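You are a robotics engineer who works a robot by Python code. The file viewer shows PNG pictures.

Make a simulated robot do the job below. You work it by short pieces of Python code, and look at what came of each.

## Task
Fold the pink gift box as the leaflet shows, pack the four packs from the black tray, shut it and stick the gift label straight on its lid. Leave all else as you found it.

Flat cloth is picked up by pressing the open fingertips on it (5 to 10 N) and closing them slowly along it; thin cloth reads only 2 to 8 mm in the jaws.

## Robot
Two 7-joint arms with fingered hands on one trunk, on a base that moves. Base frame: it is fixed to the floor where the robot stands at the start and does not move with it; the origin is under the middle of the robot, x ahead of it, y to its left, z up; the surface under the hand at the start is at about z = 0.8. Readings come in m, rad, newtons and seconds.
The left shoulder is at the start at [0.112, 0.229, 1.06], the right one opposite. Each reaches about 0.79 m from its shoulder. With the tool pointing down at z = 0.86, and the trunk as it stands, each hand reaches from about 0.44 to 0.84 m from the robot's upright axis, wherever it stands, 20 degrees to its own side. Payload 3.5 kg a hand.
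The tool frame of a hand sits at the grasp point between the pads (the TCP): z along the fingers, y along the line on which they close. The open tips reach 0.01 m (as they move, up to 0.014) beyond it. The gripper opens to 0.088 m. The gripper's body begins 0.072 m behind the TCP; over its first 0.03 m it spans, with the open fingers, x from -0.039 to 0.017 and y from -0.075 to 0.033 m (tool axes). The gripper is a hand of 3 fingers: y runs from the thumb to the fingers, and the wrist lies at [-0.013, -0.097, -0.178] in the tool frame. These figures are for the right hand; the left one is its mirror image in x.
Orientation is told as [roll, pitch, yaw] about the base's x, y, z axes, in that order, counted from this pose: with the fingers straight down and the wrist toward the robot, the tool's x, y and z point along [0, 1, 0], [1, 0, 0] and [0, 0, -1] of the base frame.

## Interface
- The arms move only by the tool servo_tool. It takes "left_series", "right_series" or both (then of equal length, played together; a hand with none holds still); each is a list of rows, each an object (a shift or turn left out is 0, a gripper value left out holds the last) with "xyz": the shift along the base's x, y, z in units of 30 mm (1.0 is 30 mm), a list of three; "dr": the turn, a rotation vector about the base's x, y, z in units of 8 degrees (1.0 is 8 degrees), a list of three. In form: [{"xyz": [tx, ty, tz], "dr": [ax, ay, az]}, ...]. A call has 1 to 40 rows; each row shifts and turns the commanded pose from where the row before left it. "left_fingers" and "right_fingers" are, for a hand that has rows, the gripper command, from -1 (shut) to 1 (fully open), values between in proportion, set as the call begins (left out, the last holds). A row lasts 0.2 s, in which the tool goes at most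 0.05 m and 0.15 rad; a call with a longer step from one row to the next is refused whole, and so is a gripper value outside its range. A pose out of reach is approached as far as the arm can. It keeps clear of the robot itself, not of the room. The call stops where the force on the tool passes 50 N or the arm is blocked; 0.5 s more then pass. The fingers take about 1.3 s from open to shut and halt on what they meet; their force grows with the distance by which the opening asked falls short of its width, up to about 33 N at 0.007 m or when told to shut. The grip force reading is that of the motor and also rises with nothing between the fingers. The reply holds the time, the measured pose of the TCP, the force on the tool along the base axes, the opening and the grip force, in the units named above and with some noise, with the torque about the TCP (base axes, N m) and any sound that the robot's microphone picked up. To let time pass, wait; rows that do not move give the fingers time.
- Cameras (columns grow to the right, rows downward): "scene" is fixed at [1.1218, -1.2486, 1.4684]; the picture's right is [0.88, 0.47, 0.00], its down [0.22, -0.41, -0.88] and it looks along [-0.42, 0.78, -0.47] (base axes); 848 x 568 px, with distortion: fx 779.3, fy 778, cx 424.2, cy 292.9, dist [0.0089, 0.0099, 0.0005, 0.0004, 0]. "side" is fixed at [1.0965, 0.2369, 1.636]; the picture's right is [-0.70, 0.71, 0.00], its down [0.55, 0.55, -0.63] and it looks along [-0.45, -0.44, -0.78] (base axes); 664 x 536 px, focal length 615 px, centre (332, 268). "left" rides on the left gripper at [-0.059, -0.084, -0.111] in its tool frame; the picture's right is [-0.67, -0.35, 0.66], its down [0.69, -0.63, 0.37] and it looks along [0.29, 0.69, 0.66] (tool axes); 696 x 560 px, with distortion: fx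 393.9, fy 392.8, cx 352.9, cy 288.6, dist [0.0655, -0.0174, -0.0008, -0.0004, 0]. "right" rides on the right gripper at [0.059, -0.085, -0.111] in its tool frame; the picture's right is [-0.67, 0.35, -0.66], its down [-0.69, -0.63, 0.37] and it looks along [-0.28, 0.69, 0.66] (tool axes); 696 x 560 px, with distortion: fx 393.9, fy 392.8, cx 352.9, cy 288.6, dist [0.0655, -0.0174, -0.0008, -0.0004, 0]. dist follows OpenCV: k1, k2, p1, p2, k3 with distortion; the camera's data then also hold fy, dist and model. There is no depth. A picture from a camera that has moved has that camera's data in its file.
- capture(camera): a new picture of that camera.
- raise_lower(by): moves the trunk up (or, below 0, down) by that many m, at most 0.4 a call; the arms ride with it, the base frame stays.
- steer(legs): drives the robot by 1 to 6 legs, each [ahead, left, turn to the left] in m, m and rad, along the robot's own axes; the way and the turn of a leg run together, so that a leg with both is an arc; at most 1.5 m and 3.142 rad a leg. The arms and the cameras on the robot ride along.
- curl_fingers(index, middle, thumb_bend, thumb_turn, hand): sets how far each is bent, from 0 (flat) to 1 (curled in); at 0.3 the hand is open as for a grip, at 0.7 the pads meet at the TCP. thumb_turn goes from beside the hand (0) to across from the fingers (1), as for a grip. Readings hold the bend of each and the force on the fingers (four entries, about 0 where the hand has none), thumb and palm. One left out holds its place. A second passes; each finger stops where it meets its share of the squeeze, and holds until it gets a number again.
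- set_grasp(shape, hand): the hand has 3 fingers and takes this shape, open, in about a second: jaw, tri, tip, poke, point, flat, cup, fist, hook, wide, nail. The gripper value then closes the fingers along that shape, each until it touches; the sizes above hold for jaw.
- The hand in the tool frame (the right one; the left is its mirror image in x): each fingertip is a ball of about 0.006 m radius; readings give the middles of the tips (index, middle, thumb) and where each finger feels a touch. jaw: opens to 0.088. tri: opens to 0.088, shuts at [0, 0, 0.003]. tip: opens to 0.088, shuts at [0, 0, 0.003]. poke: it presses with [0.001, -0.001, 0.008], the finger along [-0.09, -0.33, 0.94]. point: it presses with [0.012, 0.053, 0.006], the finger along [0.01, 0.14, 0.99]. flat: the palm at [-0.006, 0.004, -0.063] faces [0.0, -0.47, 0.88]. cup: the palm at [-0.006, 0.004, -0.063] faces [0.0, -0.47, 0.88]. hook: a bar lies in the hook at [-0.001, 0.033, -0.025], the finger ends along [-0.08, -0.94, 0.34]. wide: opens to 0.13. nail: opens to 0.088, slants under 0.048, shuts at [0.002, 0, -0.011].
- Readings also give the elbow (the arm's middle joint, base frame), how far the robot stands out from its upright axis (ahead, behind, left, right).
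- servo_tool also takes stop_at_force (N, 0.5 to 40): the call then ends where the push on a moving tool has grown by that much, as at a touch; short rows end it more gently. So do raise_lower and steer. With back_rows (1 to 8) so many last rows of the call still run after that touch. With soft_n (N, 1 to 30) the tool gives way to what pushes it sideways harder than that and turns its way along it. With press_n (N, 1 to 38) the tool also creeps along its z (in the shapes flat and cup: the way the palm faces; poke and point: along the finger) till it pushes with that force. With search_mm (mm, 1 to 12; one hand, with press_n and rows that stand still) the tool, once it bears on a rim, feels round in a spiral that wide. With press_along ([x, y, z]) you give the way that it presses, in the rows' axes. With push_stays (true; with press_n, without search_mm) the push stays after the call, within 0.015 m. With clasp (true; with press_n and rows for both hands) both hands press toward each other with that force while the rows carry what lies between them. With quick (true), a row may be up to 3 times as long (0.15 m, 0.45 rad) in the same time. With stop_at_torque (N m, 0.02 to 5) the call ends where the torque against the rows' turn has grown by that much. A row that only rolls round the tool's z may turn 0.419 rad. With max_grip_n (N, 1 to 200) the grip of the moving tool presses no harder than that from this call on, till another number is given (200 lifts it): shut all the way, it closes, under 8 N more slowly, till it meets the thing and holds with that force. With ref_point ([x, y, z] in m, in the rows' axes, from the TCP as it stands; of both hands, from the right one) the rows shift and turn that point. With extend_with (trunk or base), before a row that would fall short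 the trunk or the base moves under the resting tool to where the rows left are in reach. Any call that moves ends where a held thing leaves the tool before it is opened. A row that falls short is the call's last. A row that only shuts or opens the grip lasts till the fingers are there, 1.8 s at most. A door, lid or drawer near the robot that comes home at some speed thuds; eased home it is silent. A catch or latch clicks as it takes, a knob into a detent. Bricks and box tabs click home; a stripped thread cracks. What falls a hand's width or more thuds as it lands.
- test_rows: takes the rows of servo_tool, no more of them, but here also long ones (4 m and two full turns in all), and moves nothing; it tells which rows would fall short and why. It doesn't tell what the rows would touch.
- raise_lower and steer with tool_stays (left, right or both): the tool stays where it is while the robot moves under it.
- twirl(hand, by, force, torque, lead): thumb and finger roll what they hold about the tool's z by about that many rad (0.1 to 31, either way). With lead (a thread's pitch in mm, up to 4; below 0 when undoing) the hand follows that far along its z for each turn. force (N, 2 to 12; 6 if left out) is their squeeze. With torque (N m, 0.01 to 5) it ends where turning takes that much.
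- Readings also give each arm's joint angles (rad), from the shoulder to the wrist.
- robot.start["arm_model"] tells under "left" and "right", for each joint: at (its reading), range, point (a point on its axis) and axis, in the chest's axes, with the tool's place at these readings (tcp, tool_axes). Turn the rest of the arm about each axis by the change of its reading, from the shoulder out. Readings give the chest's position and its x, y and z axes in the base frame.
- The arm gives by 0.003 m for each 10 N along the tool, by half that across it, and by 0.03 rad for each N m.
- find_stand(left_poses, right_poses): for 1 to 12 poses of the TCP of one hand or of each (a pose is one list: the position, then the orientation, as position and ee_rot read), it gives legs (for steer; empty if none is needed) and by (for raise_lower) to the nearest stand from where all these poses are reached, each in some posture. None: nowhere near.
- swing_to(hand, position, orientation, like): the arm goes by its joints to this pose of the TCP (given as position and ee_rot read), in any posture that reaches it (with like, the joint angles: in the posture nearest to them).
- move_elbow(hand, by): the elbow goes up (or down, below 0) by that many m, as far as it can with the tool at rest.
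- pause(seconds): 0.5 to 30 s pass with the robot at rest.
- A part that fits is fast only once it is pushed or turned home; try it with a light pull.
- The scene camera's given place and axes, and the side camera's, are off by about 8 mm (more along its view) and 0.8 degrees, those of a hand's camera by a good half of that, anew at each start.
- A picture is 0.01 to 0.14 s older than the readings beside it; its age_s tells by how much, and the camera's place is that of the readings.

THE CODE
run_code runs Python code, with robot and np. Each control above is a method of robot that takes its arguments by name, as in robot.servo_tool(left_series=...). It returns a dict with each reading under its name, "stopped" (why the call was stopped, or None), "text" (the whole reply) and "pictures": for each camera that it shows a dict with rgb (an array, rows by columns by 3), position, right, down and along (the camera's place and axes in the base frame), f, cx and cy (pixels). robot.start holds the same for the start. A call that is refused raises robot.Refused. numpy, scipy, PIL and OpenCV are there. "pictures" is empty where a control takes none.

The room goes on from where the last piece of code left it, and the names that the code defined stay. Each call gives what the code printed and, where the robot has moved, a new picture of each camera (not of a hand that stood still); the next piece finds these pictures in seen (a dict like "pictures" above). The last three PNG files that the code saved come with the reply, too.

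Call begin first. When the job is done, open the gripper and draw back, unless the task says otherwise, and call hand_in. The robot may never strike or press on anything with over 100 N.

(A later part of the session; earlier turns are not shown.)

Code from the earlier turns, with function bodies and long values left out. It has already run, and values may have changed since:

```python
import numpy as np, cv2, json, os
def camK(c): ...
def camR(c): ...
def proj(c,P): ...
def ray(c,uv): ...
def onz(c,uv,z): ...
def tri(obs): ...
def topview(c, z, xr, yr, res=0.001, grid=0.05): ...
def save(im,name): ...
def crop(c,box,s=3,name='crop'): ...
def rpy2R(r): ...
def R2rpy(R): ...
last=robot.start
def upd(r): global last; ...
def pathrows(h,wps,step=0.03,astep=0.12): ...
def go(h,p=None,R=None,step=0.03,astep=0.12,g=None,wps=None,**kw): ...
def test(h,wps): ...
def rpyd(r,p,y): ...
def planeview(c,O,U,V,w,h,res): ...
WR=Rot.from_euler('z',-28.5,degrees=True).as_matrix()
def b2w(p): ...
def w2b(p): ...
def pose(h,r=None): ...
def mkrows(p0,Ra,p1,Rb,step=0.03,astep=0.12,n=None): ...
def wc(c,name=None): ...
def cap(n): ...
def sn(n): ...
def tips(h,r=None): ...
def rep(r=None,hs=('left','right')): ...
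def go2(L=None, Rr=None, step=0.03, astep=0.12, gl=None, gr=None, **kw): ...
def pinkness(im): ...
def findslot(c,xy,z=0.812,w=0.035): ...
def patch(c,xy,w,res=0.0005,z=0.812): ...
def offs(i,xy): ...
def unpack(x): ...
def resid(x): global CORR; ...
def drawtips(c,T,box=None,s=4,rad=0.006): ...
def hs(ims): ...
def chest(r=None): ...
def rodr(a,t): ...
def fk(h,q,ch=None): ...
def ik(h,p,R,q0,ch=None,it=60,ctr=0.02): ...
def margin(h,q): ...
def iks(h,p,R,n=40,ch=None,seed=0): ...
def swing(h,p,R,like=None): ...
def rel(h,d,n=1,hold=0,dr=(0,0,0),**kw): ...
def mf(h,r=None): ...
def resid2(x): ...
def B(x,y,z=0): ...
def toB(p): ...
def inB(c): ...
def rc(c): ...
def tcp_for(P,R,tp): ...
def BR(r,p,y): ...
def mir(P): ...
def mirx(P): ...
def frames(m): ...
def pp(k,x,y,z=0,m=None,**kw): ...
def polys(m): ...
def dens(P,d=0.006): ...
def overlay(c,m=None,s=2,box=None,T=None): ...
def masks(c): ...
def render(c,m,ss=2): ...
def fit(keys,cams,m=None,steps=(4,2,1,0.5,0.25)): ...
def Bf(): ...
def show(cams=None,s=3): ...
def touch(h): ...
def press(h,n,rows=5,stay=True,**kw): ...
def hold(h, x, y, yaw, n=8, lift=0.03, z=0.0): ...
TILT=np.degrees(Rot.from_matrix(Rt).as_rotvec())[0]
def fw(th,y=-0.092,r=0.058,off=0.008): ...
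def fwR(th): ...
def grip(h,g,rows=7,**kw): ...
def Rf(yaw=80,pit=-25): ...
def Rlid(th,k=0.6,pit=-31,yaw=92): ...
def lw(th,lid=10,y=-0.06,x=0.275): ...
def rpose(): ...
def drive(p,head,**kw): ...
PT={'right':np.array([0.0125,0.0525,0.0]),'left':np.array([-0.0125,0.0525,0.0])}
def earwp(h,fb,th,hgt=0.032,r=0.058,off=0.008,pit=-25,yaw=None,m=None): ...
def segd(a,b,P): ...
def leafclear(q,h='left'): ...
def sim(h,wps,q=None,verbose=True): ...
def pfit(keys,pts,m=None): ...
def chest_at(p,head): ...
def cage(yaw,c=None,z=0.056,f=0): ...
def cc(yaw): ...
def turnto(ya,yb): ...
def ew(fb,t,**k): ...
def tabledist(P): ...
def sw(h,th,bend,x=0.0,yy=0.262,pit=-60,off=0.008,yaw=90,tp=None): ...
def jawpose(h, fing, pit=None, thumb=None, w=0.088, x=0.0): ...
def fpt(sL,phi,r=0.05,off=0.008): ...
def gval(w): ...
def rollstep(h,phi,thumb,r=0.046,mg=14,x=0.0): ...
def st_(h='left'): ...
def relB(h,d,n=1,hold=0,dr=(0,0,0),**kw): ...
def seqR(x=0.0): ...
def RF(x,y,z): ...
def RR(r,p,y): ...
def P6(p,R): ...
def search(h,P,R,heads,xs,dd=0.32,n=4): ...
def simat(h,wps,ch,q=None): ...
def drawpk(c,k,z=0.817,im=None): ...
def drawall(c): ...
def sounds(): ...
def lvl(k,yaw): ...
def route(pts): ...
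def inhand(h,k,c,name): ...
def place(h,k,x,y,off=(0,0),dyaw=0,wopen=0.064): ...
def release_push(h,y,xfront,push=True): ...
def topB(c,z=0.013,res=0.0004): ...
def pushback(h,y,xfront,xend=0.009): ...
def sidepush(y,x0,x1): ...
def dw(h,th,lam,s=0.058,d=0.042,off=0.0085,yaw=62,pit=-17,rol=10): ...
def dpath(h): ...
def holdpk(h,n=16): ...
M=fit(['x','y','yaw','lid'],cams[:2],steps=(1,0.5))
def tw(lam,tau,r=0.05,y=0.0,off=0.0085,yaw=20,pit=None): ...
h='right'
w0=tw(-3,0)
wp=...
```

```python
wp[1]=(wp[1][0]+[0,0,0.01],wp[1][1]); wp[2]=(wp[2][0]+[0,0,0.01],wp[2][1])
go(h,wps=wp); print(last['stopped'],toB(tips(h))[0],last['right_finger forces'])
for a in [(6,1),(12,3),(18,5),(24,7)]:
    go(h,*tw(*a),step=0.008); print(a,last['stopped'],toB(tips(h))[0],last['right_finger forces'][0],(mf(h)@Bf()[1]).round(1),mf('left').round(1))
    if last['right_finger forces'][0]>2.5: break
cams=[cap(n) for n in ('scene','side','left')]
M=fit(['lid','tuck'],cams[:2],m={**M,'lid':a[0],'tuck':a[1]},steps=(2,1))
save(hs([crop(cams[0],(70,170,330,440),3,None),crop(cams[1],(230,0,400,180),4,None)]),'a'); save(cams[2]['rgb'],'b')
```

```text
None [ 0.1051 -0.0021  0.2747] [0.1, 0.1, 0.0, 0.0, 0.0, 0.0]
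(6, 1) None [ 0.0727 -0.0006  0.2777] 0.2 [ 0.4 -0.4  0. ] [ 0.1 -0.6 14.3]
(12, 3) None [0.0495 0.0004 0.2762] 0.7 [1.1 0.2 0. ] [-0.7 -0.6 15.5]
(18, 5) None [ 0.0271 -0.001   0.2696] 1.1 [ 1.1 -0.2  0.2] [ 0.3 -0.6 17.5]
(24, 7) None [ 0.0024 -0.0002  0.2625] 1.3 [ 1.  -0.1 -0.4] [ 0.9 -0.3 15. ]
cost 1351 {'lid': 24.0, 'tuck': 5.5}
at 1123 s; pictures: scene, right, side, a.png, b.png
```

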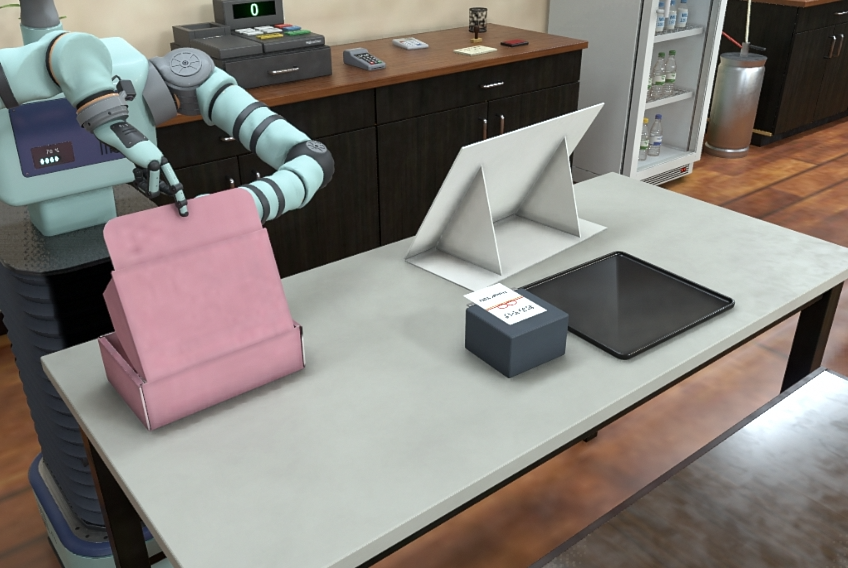

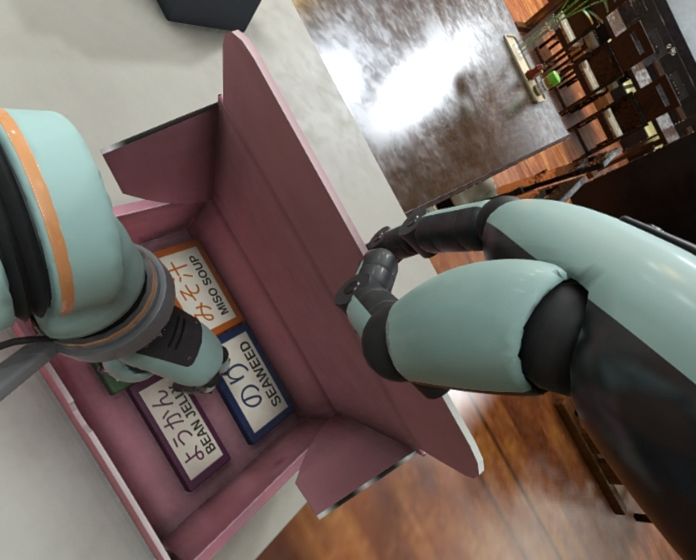

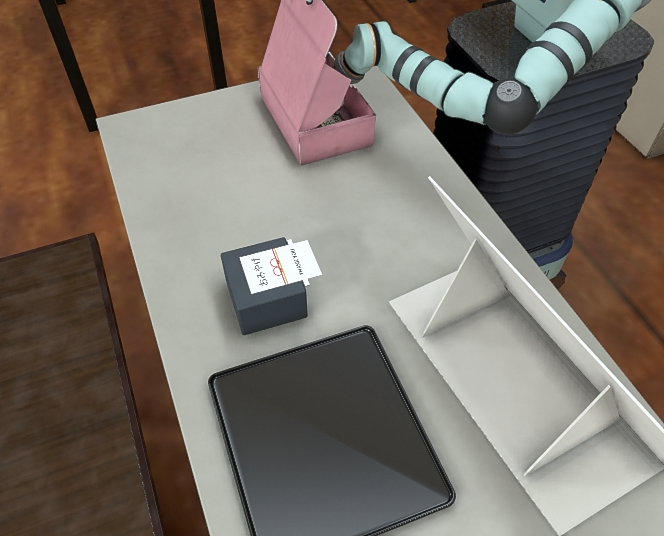

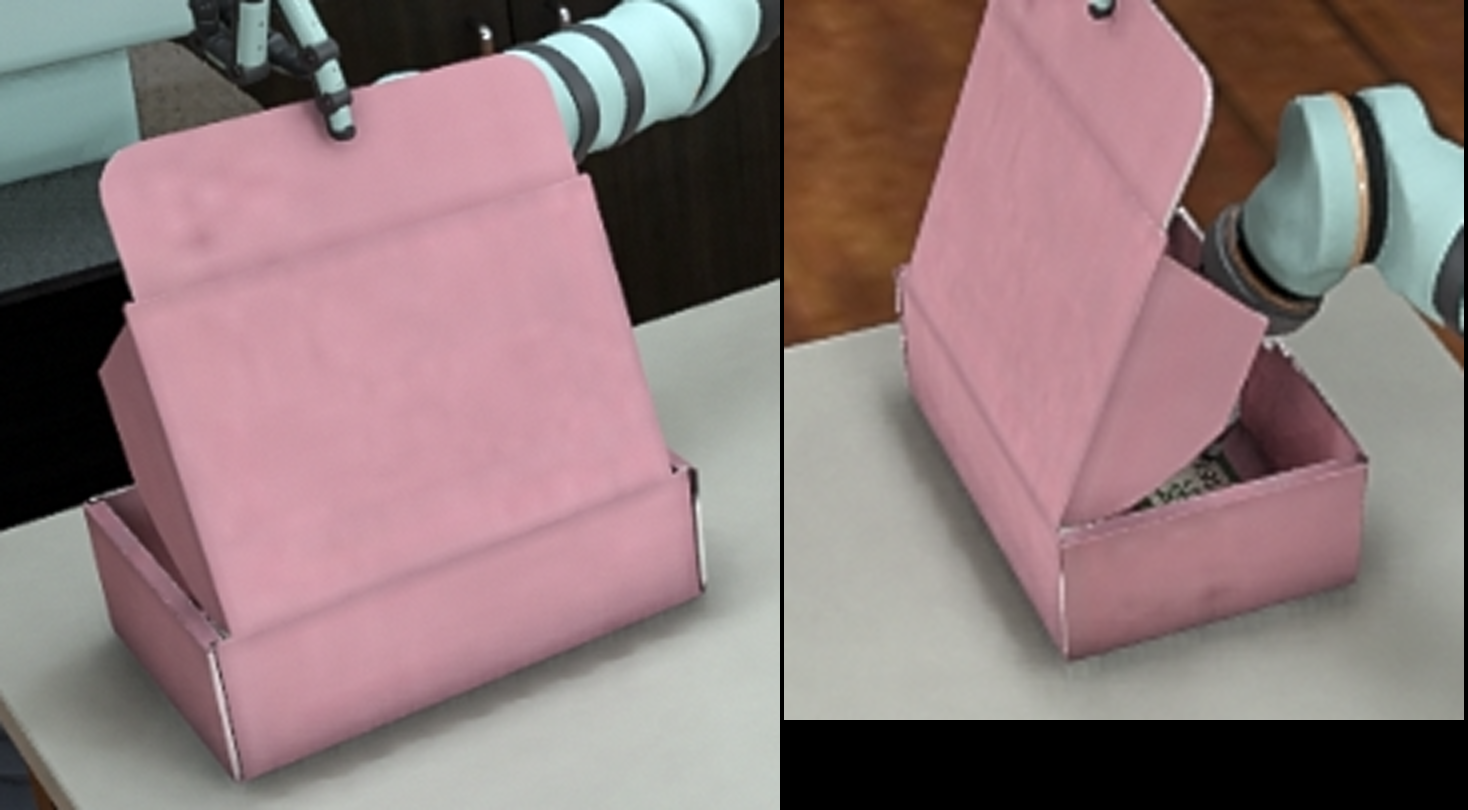

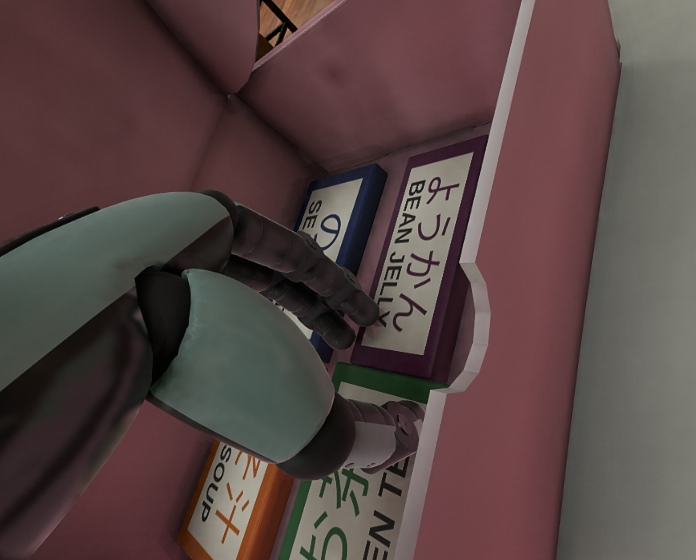

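```python
for a in [(29,7),(34,7)]:
    go(h,*tw(*a),step=0.006); print(a,last['stopped'],toB(tips(h))[0],last['right_finger forces'][0],(mf(h)@Bf()[1]).round(1),mf('left').round(1))
    if last['right_finger forces'][0]>2.2: break
cams=[cap(n) for n in ('scene','side','left')]
M=fit(['lid','tuck'],cams[:2],m={**M,'lid':a[0],'tuck':a[1]},steps=(2,1))
save(hs([crop(cams[0],(80,300,180,420),6,None),crop(cams[1],(280,60,380,170),6.5,None)]),'a'); save(crop(cams[2],(160,0,360,160),4,None),'b')
```

```text
(29, 7) None [-0.0134  0.0004  0.2556] 1.1 [-0.5  0.2  0.1] [ 0.7 -1.  17.2]
(34, 7) None [-0.0264 -0.0013  0.2451] 1.3 [ 0.6 -0.4  1.5] [ 0.5 -0.1 13.7]
cost 1481 {'lid': 34.0, 'tuck': 2.5}
at 1125 s; pictures: scene, right, side, a.png, b.png
```

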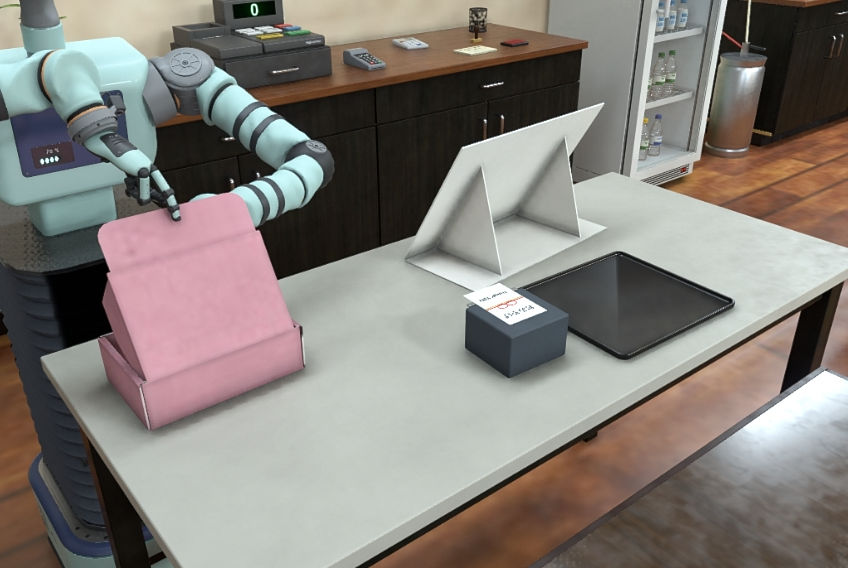

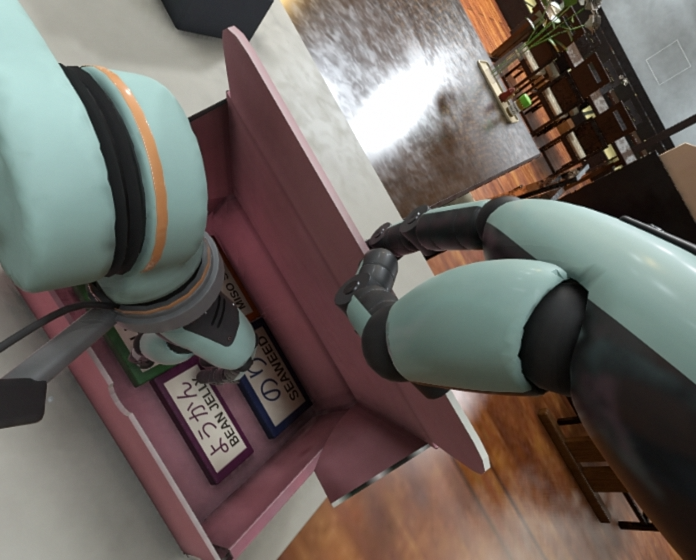

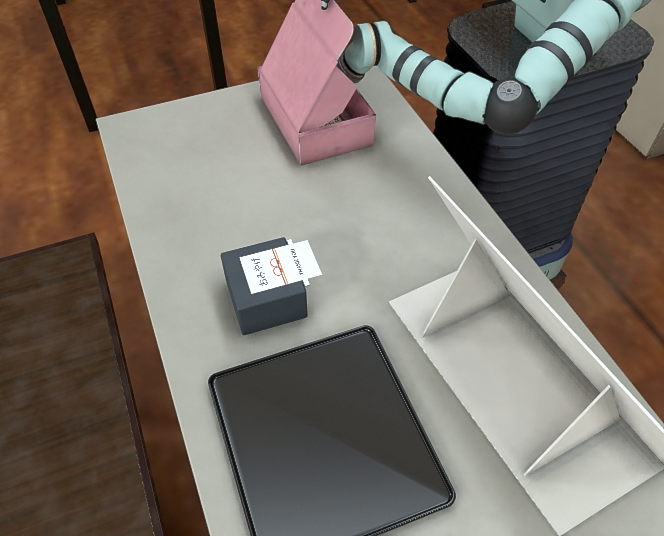

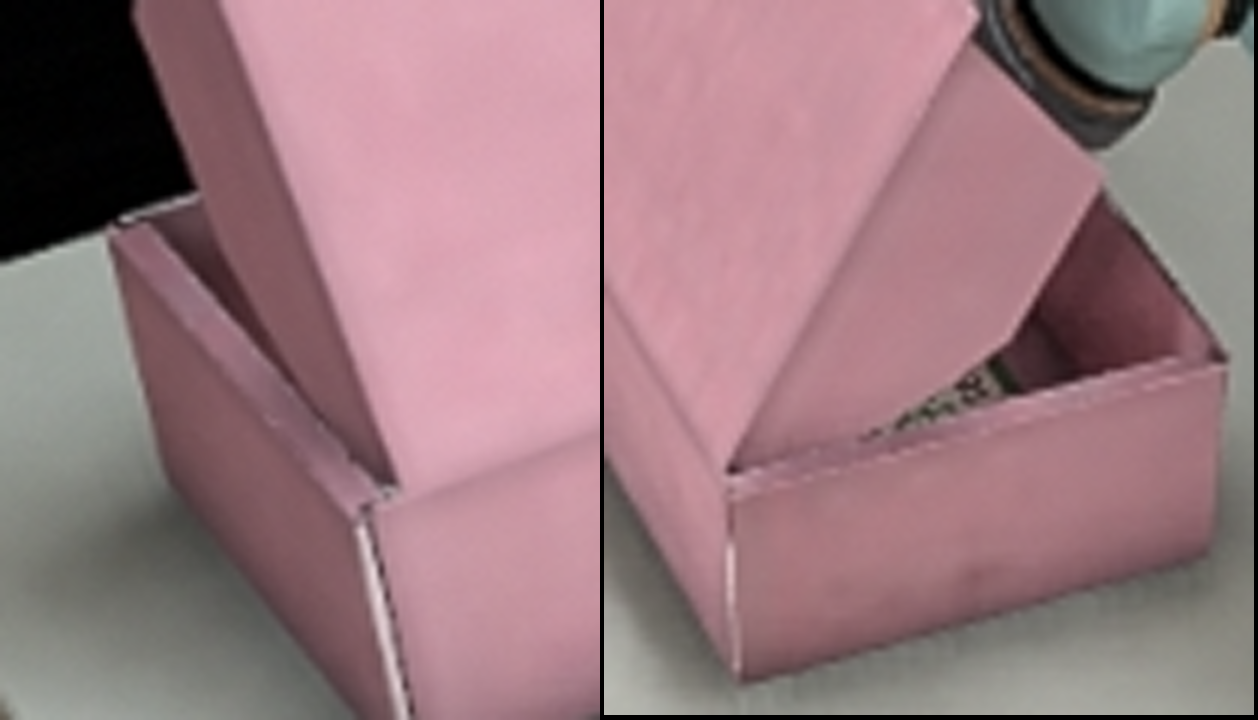

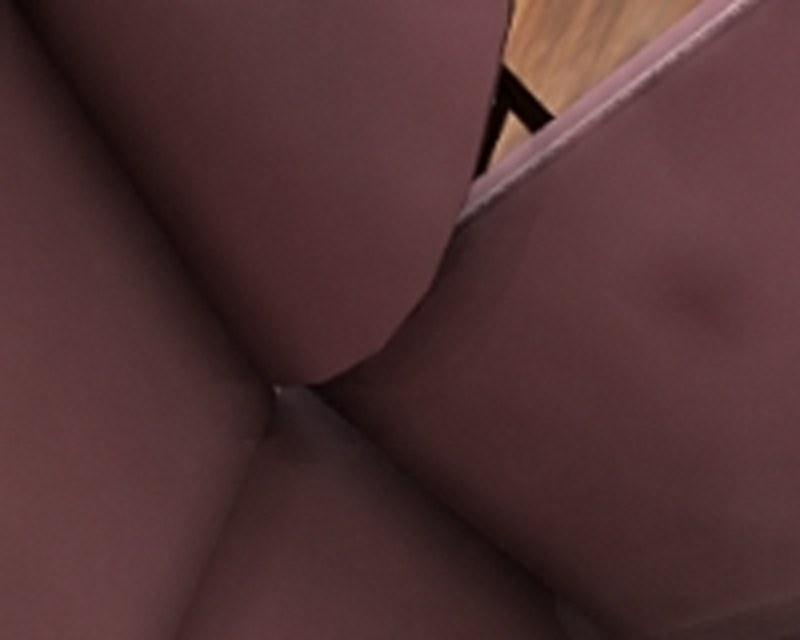

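```python
go(h,wps=[tw(25,5),tw(15,2),tw(2,0)],step=0.012)
relB('left',(0,0,0.085),5); go('left',B(-0.13,0.07,0.125),BR(0,-25,-35)); print(last['stopped'])
grip('left',1,rows=4); upd(robot.set_grasp(shape='point',hand='left'))
cams=[cap(n) for n in ('scene','side')]
M=fit(['lid','tuck'],cams,m={**M,'lid':10,'tuck':0},steps=(4,2,1))
def stp(lam,s=0.137,off=0.0075,pit=-76,yaw=-25,y=0.0):
    P=pp('lid',0.155+s,y,off,lid=lam); R=BR(0,pit,yaw); return (tcp_for(P,R,PT['left']),R)
w=stp(25); fb=Bf()[1]@np.array([-1.0,0.25,0])
wpl=[(w[0]+0.10*fb+[0,0,0.0],w[1]),w]
simat('left',wpl+[stp(25,0.11)],chest()); test('left',wpl)
p,R=w
for n,t in [('index',PT['left']),('thumb',[-0.014,0.026,-0.022]),('middle',[0.008,-0.022,-0.05]),('thumbbase',[-0.01,-0.044,-0.06]),('body',[0,0.033,-0.072]),('body2',[0,-0.075,-0.072]),('body3',[0,-0.075,-0.102]),('cam',[-0.059,-0.084,-0.111]),('wrist',[0.013,-0.097,-0.178])]: print(n,toB(p+R@np.array(t)).round(3))
```

```text
None
cost 1330 {'lid': 16.0, 'tuck': 4.5}
[ 0.29  0.49 -0.71  2.11 -1.31 -0.59  1.89] e0.000 d0.339 elb [-0.39  0.15  0.85] wr [-0.19 -0.06  0.9 ] leaf 0.201 zmin 0.85
[ 0.56  0.39 -0.67  1.76 -1.37 -0.53  2.05] e0.000 d0.418 elb [-0.3   0.12  0.86] wr [-0.09 -0.07  0.9 ] leaf 0.226 zmin 0.85
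[ 0.58  0.39 -0.71  1.65 -1.52 -0.58  2.26] e0.000 d0.440 elb [-0.3   0.12  0.86] wr [-0.08 -0.07  0.87] leaf 0.222 zmin 0.86
every row is in reach
left fingertips at the last pose, as now bent (base frame): [[0.378, -0.552, 1.004], [0.353, -0.495, 0.955], [0.357, -0.533, 0.983]]
index [0.019 0.    0.195]
thumb [-0.007  0.01   0.174]
middle [-0.033  0.047  0.134]
thumbbase [-0.054  0.037  0.116]
body [-0.044  0.043  0.193]
body2 [-0.067  0.054  0.088]
body3 [-0.094  0.066  0.096]
cam [-0.128  0.017  0.089]
wrist [-0.16   0.111  0.093]
at 1140 s; pictures: scene, right, left, side
```

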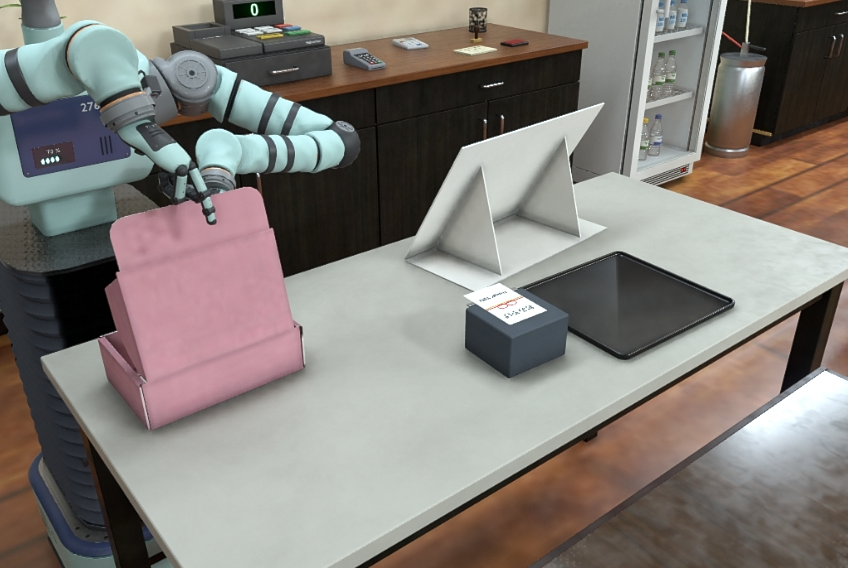

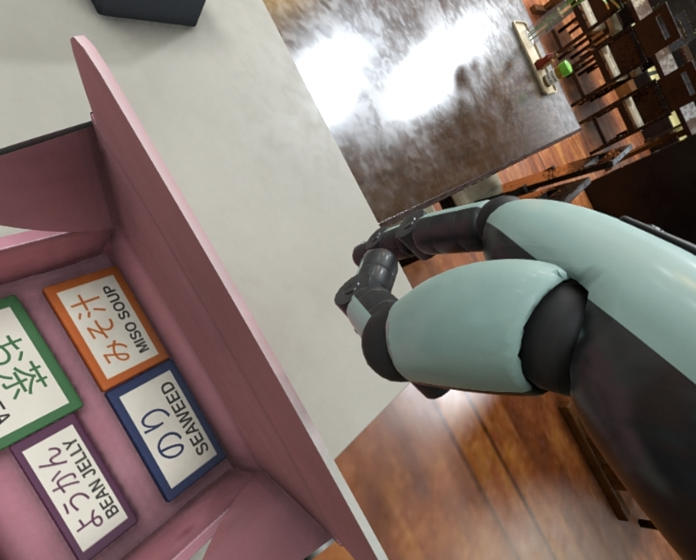

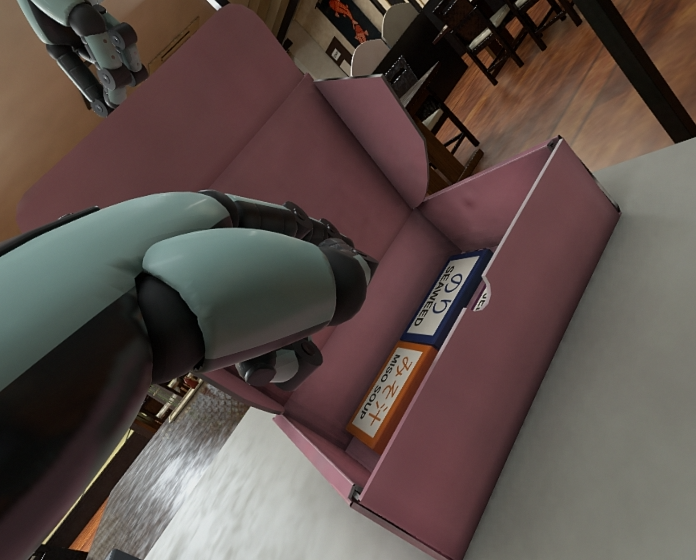

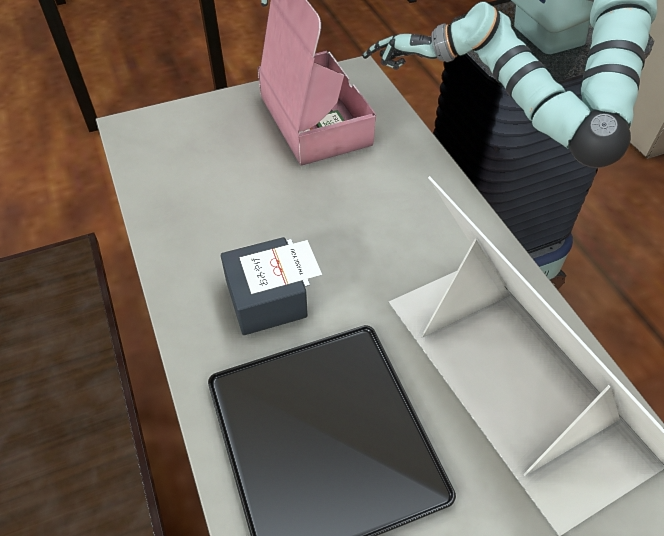

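```python
h='right'
def tin(lam,r=0.03,y=-0.04):
    P=pp('tuck',0.31+r,y,0.007,lid=lam,tuck=0); R=BR(0,-33,40); return (tcp_for(P,R,PT['right']),R)
w=tin(27)
go(h,wps=[(pose(h)[0]+[0,0,0.06],None),(w[0]+Bf()[1]@[-0.01,-0.05,0.085],w[1]),(w[0]+Bf()[1]@[-0.01,-0.02,0.005],w[1])]); print(last['stopped'],toB(tips(h))[0],last['right_finger forces'])
upd(robot.set_grasp(shape='jaw',hand='left'))
def holdpk(h,n=16):
    sg=1 if h=='right' else -1; R=BR(0,0,sg*45)@rodr((1,0,0),np.radians(TILT)); x=-0.025
    go(h,wps=[(B(x-0.04,-sg*0.03,0.11),R),(B(x,0,0.095),R),(B(x,0,0.032),R)],g=gval(0.034))
    go(h,B(x,0,0.025),R); press(h,n,7); print(toB(tips(h)).round(4).tolist(),last[h+'_finger forces'],mf(h).round(1))
grip('left',gval(0.034),rows=5)
holdpk('left')
simat(h,[tin(20),tin(-31)],chest());
```

```text
None [-0.0169 -0.0602  0.2425] [0.0, 0.0, 0.0, 0.0, 0.1, 0.0]
[[-0.0137, -0.0194, 0.0182], [-0.0046, -0.0089, 0.0181], [-0.0446, 0.0172, 0.0174]] [0.0, 0.0, 0.1, 0.0, 16.6, 0.0] [-0.2  0.5 13.6]
[ 1.09  1.05 -0.76  2.08  0.97 -0.85  0.93] e0.000 d0.347 elb [-0.15 -0.64  1.06] wr [-0.04 -0.38  1.12] leaf 0.517 zmin 1.06
[ 1.37  0.8  -0.97  1.29  1.46 -0.52  0.18] e0.000 d0.504 elb [-0.09 -0.55  1.08] wr [ 0.12 -0.36  1.11] leaf 0.517 zmin 1.06
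at 1151 s; pictures: scene, right, left, side
```

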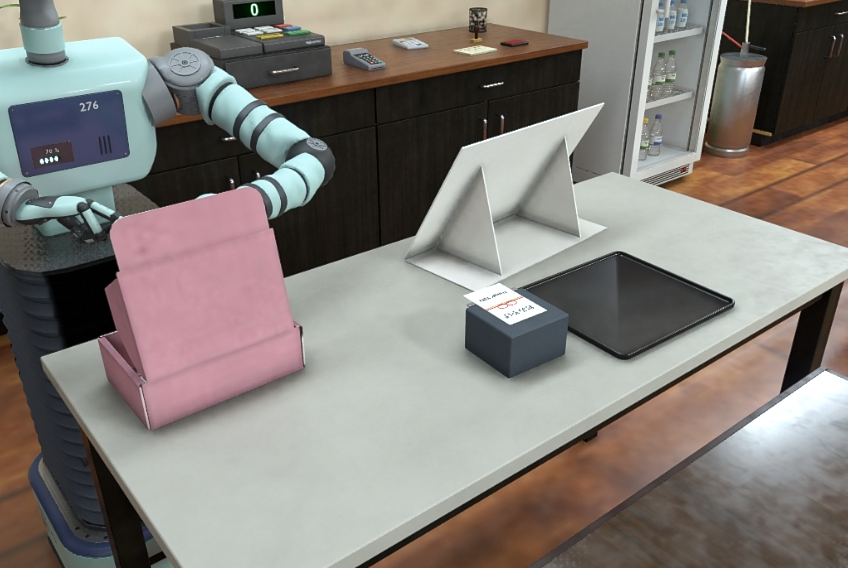

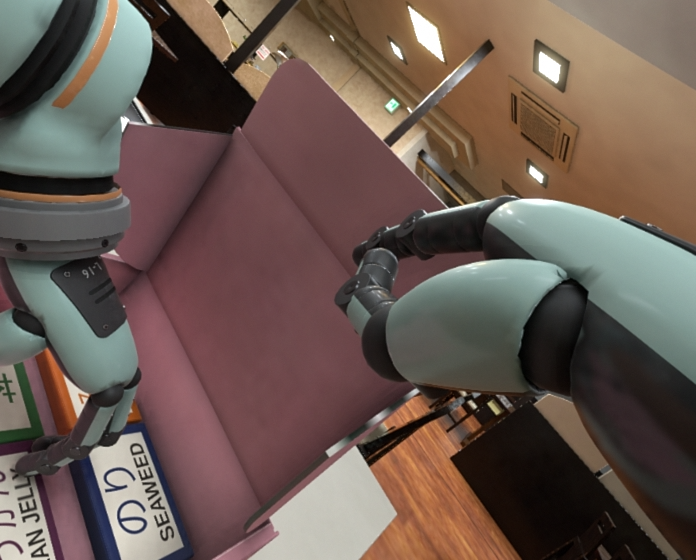

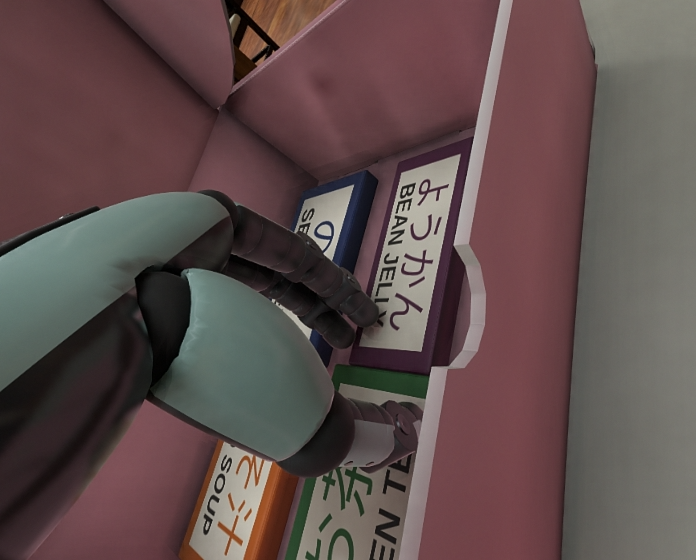

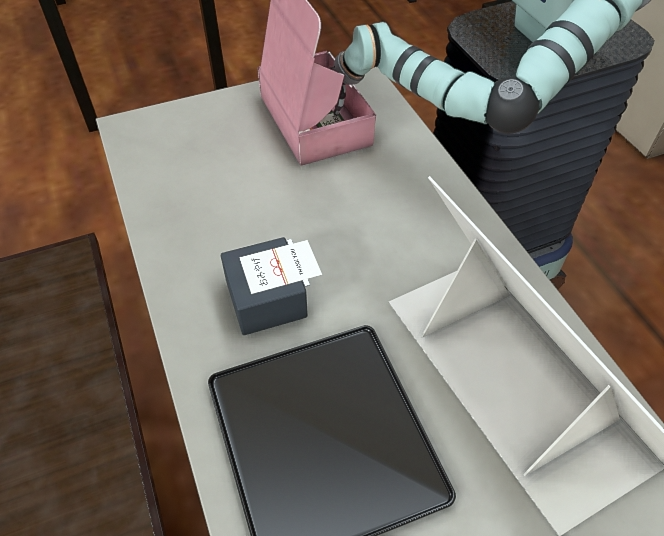

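```python
cs={n:cap(n) for n in ['scene','side','left','right']}
save(hs([overlay(cs['scene'],s=3),overlay(cs['side'],s=3)]),'a')
save(hs([cs['left']['rgb'],cs['right']['rgb']]),'b')
save(hs([cs['scene']['rgb'],cs['side']['rgb']]),'c')
rep()
print(PT,TILT)
```

```text
t 1151.2 stopped None
left [ 0.0546 -0.1651  0.8252] [  0.3  -1.  -39.1] F [ 0.1  2.1 17.6] w 0.0346 g 0.1 ff [0.0, 0.0, 0.1, 0.0, 16.6, 0.0] elb [-0.18  0.15  1.01]
right [ 0.0502 -0.2666  1.017 ] [  0.2 -32.9  46.1] F [-0.2  0.4 -0.2] w 0.0001 g 0.0 ff [0.0, 0.1, 0.1, 0.0, 0.0, 0.0] elb [-0.17 -0.67  1.06]
  > left_mean force: [0.04, 0.53, 13.56]
  > left_still pressing with: 16
  > left_touch: [-, -, [-0.0031, -0.0269, 0.01]]
  > right_mean force: [0.14, -0.07, 0.09]
  > left joints allow a turn about the tool's z of: [1.745, -1.92]
  > stops so far: 1
{'right': array([0.0125, 0.0525, 0.    ]), 'left': array([-0.0125,  0.0525,  0.    ])} -1.3754525365050114
at 1151 s; pictures: a.png, b.png, c.png
```

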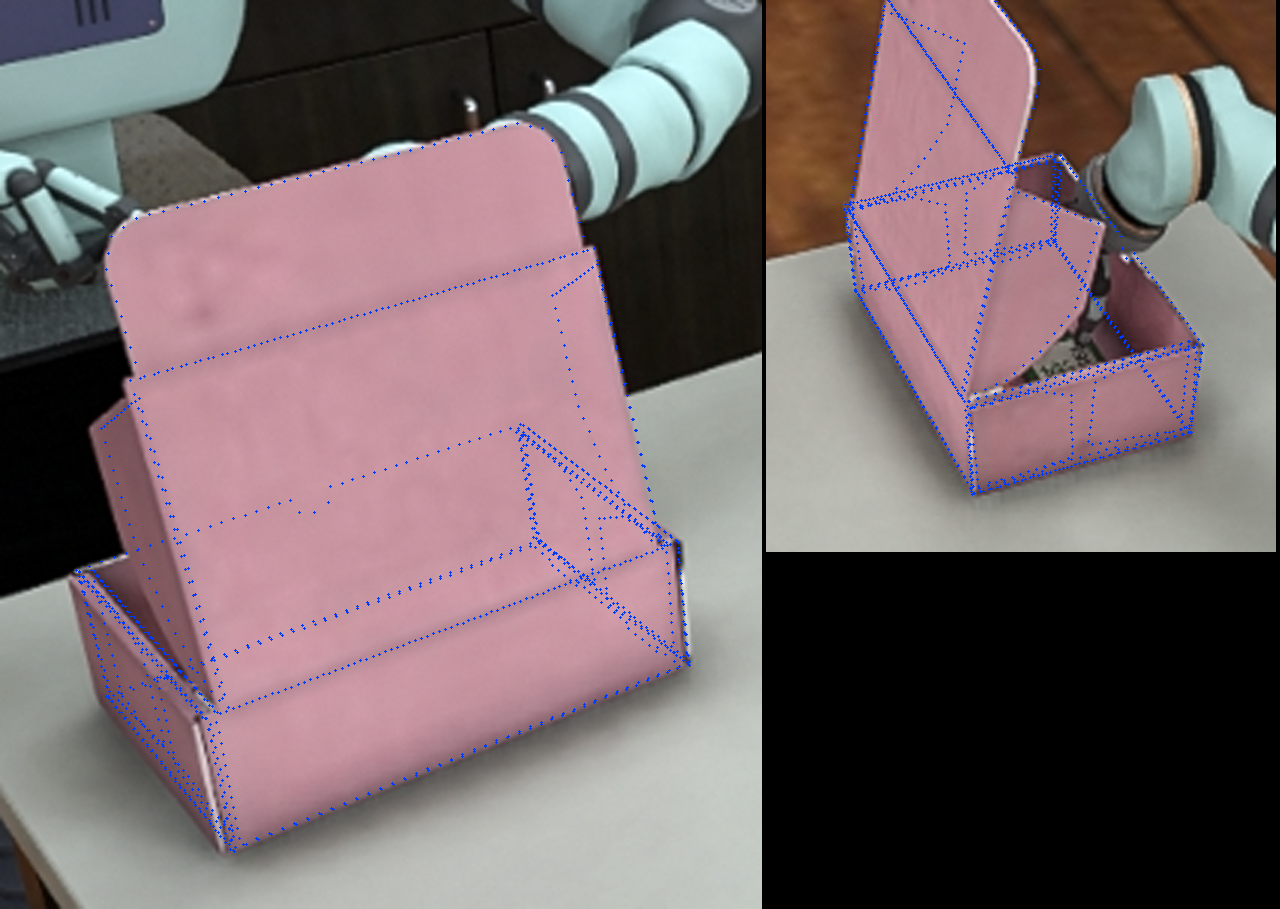

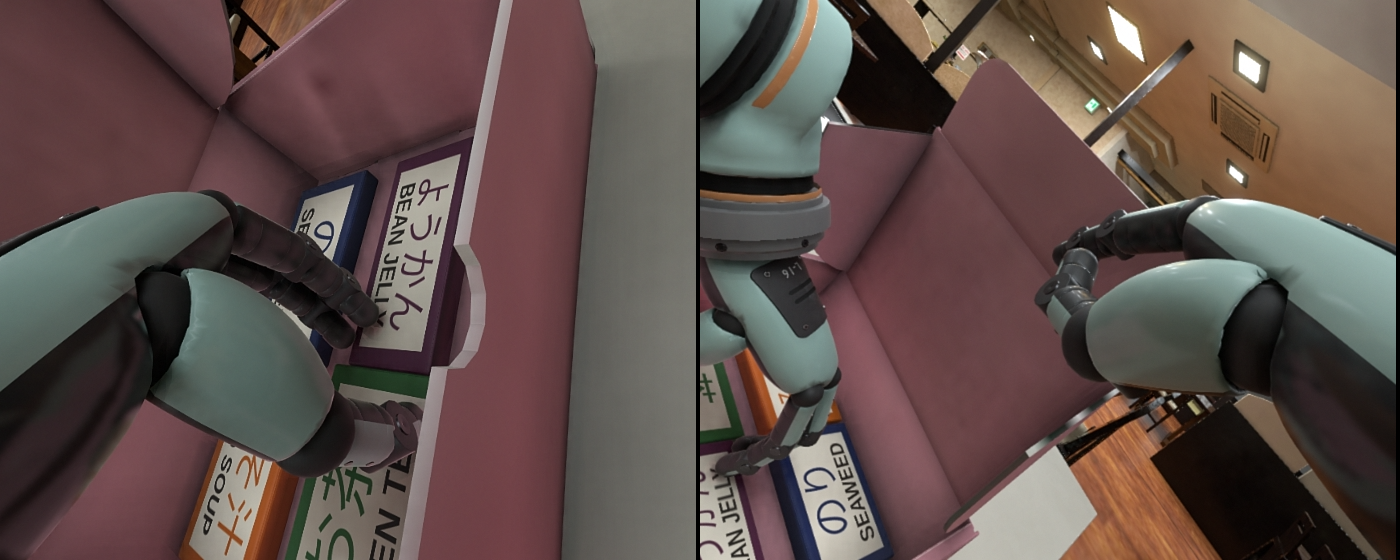

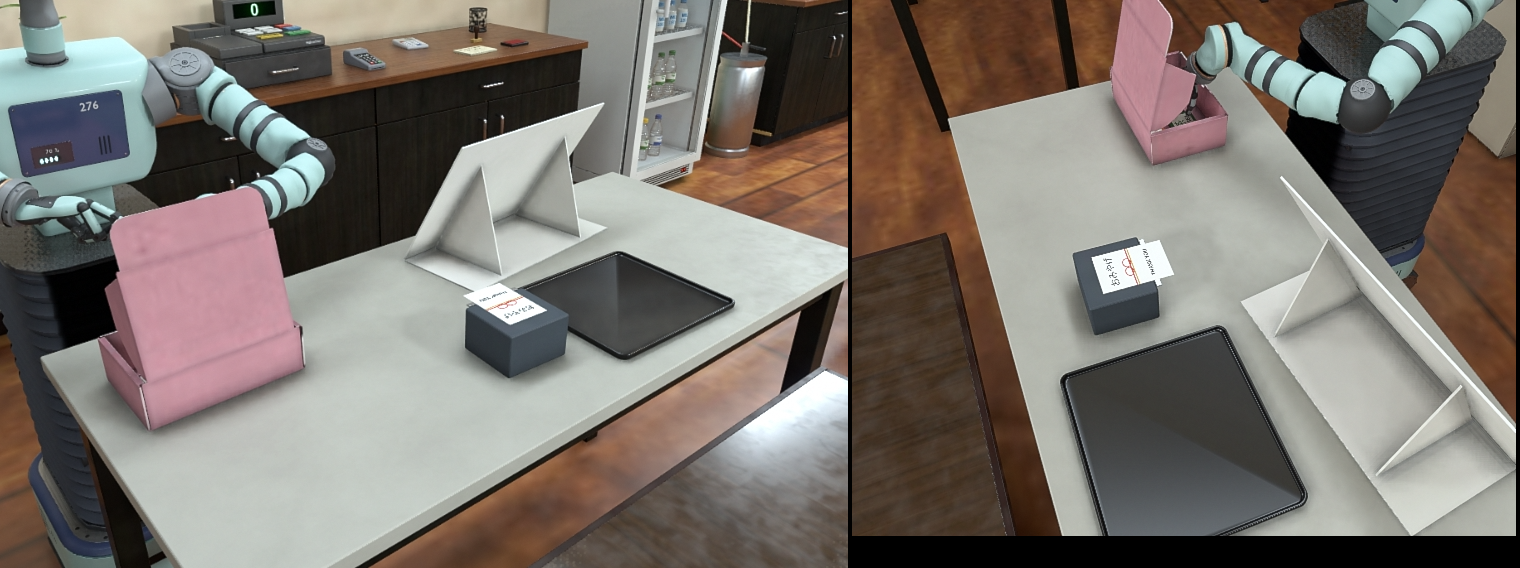

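```python
wp=[tin(l) for l in (20,10,0,-10,-20,-31)]
simat('right',wp,chest())
for l in (20,10,0,-10,-20,-31):
    r=go('right',*tin(l),step=0.015)
    print(l,toB(tips('right'))[0].round(4),mf('right').round(1),(np.array(last['right_wrist_force'])@WR).round(1),last['right_finger forces'],r['stopped'],mf('left').round(1))
    if r['stopped']: break
cs={n:cap(n) for n in ['scene','side']}
m=fit(['lid','tuck','back'],list(cs.values()),m={**M,'lid':-29,'tuck':0})
save(hs([overlay(cs['scene'],m,s=3),overlay(cs['side'],m,s=3)]),'a')
```

```text
[ 1.09  1.05 -0.76  2.08  0.97 -0.85  0.93] e0.000 d0.347 elb [-0.15 -0.64  1.06] wr [-0.04 -0.38  1.12] leaf 0.517 zmin 1.06
[ 1.16  1.02 -0.79  1.95  1.04 -0.8   0.84] e0.000 d0.377 elb [-0.13 -0.63  1.07] wr [-0.   -0.38  1.13] leaf 0.517 zmin 1.06
[ 1.22  0.98 -0.83  1.81  1.11 -0.74  0.71] e0.000 d0.409 elb [-0.12 -0.61  1.07] wr [ 0.03 -0.37  1.13] leaf 0.518 zmin 1.07
[ 1.28  0.93 -0.87  1.65  1.2  -0.67  0.57] e0.000 d0.440 elb [-0.11 -0.59  1.08] wr [ 0.06 -0.37  1.13] leaf 0.520 zmin 1.08
[ 1.32  0.87 -0.91  1.49  1.3  -0.6   0.41] e0.000 d0.471 elb [-0.1  -0.58  1.08] wr [ 0.09 -0.37  1.12] leaf 0.523 zmin 1.08
[ 1.35  0.79 -0.93  1.29  1.44 -0.54  0.17] e0.000 d0.504 elb [-0.09 -0.55  1.08] wr [ 0.12 -0.36  1.11] leaf 0.528 zmin 1.08
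20 [ 0.0148 -0.0395  0.247 ] [ 0.6 -0.2 -0.1] [ 0.6 -0.2 -0.1] [0.1, 0.0, 0.0, 0.0, 0.0, 0.0] None [ 0.7  1.8 14.7]
10 [ 0.0438 -0.0411  0.2543] [-0.4 -0.  -0.7] [-0.4 -0.  -0.7] [0.2, 0.1, 0.1, 0.0, 0.1, 0.1] None [ 1.2  0.7 15.9]
0 [ 0.0786 -0.0401  0.2569] [ 0.  -0.4 -0.6] [ 0.  -0.4 -0.6] [0.7, 0.0, 0.0, 0.0, 0.0, 0.0] None [-0.3  1.8 17. ]
-10 [ 0.1138 -0.04    0.2572] [-1.   0.5  0.4] [-1.   0.5  0.4] [0.5, 0.1, 0.0, 0.0, 0.0, 0.0] None [ 0.4  0.2 17.2]
-20 [ 0.141  -0.0415  0.248 ] [-0.8 -0.3  0.1] [-0.8 -0.3  0.1] [1.0, 0.1, 0.1, 0.0, 0.0, 0.0] None [ 0.6  0.6 16.8]
-31 [ 0.1755 -0.0395  0.2361] [-1.   0.   0.6] [-1.   0.   0.6] [1.2, 0.0, 0.0, 0.0, 0.0, 0.1] None [ 1.2  0.8 17. ]
cost 1842 {'lid': -29.0, 'tuck': -8.6, 'back': 89.0}
at 1158 s; pictures: scene, right, side, a.png
```

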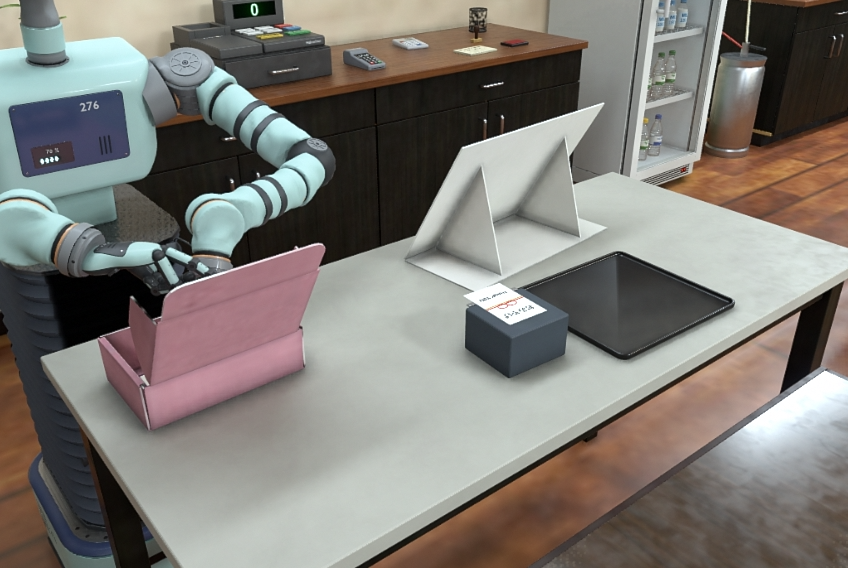

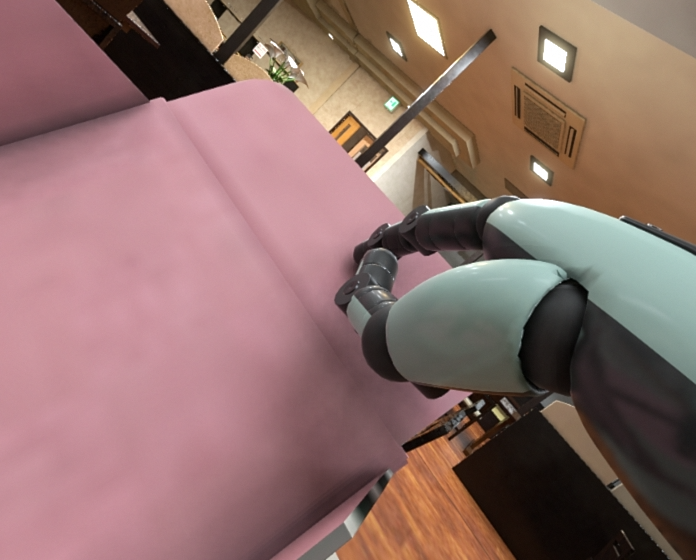

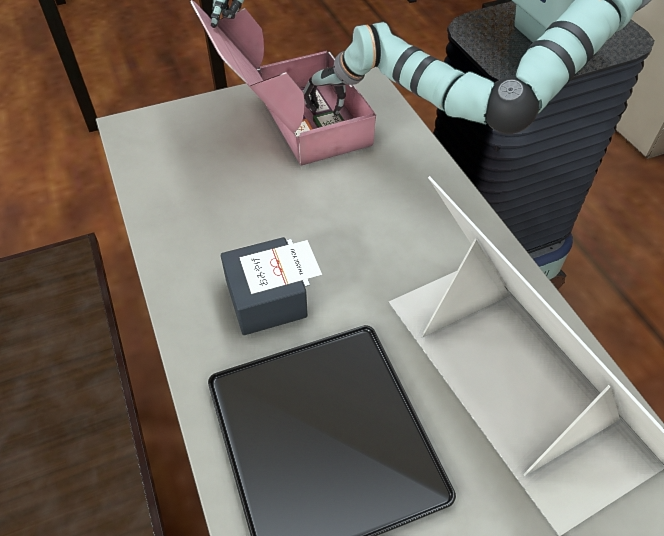

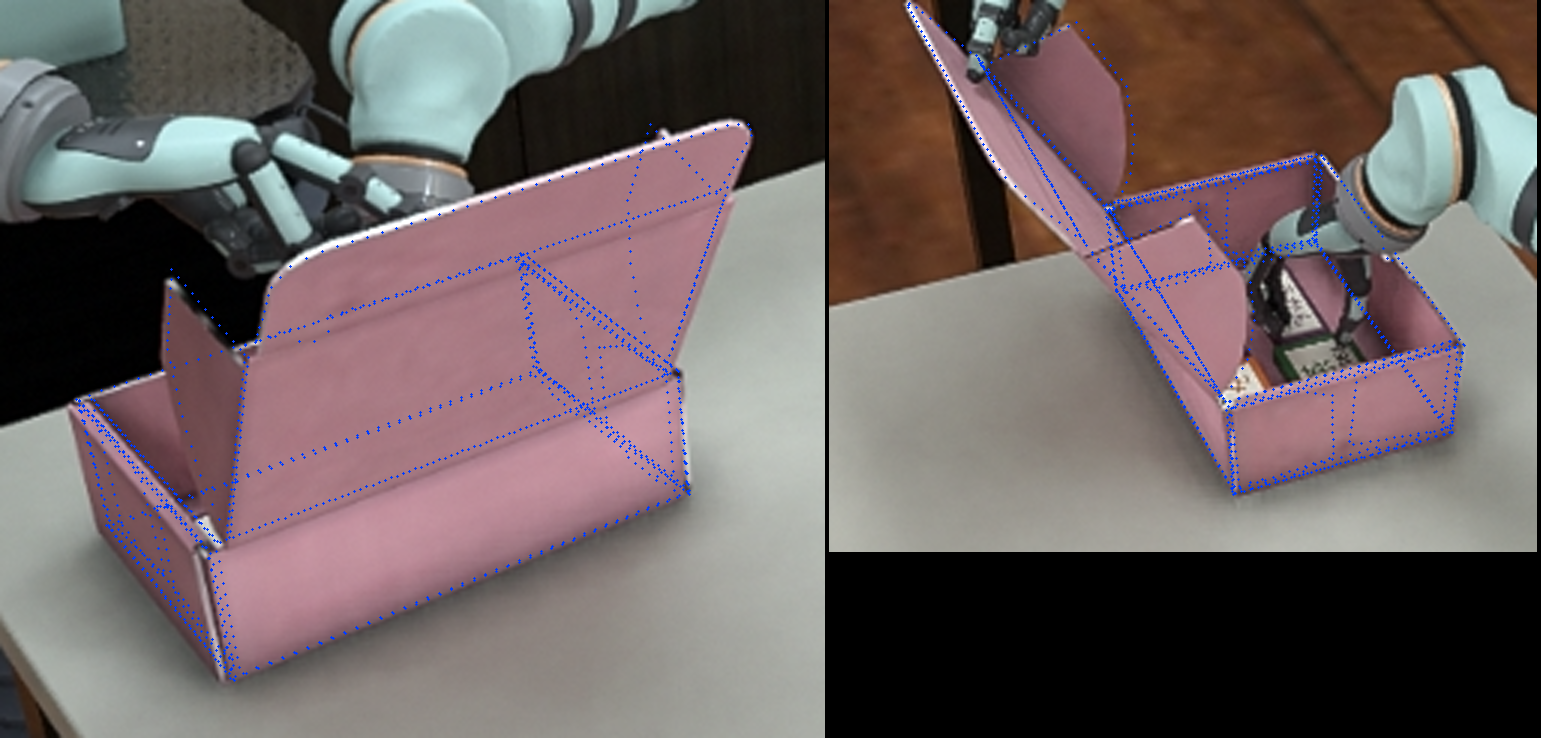

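```python
r=go('right',wps=[tin(l) for l in (-20,-10,0,10)],step=0.015)
cs={n:cap(n) for n in ['scene','side']}
m=fit(['lid','tuck','back'],list(cs.values()),m={**M,'lid':-12,'tuck':0})
save(hs([overlay(cs['scene'],m,s=3),overlay(cs['side'],m,s=3)]),'a')
rep()
```

```text
cost 1343 {'lid': -12.0, 'tuck': 1.1, 'back': 89.0}
t 1161.1 stopped None
left [ 0.0547 -0.1647  0.8258] [  0.3  -1.1 -38.9] F [ 0.6  1.5 17.1] w 0.0346 g 0.0 ff [0.1, 0.0, 0.0, 0.0, 17.1, 0.1] elb [-0.18  0.14  1.01]
right [ 0.1083 -0.2386  1.0307] [  0.3 -32.9  46. ] F [ 0.4 -0.1  0.6] w 0.0809 g 0.0 ff [0.0, 0.0, 0.0, 0.0, 0.0, 0.0] elb [-0.13 -0.63  1.07]
  > left_still pressing with: 16
  > left_touch: [-, -, [-0.003, -0.027, 0.0103]]
  > right joints allow a turn about the tool's z of: [1.571, -0.175]
  > stops so far: 1
at 1161 s; pictures: scene, right, side, a.png
```

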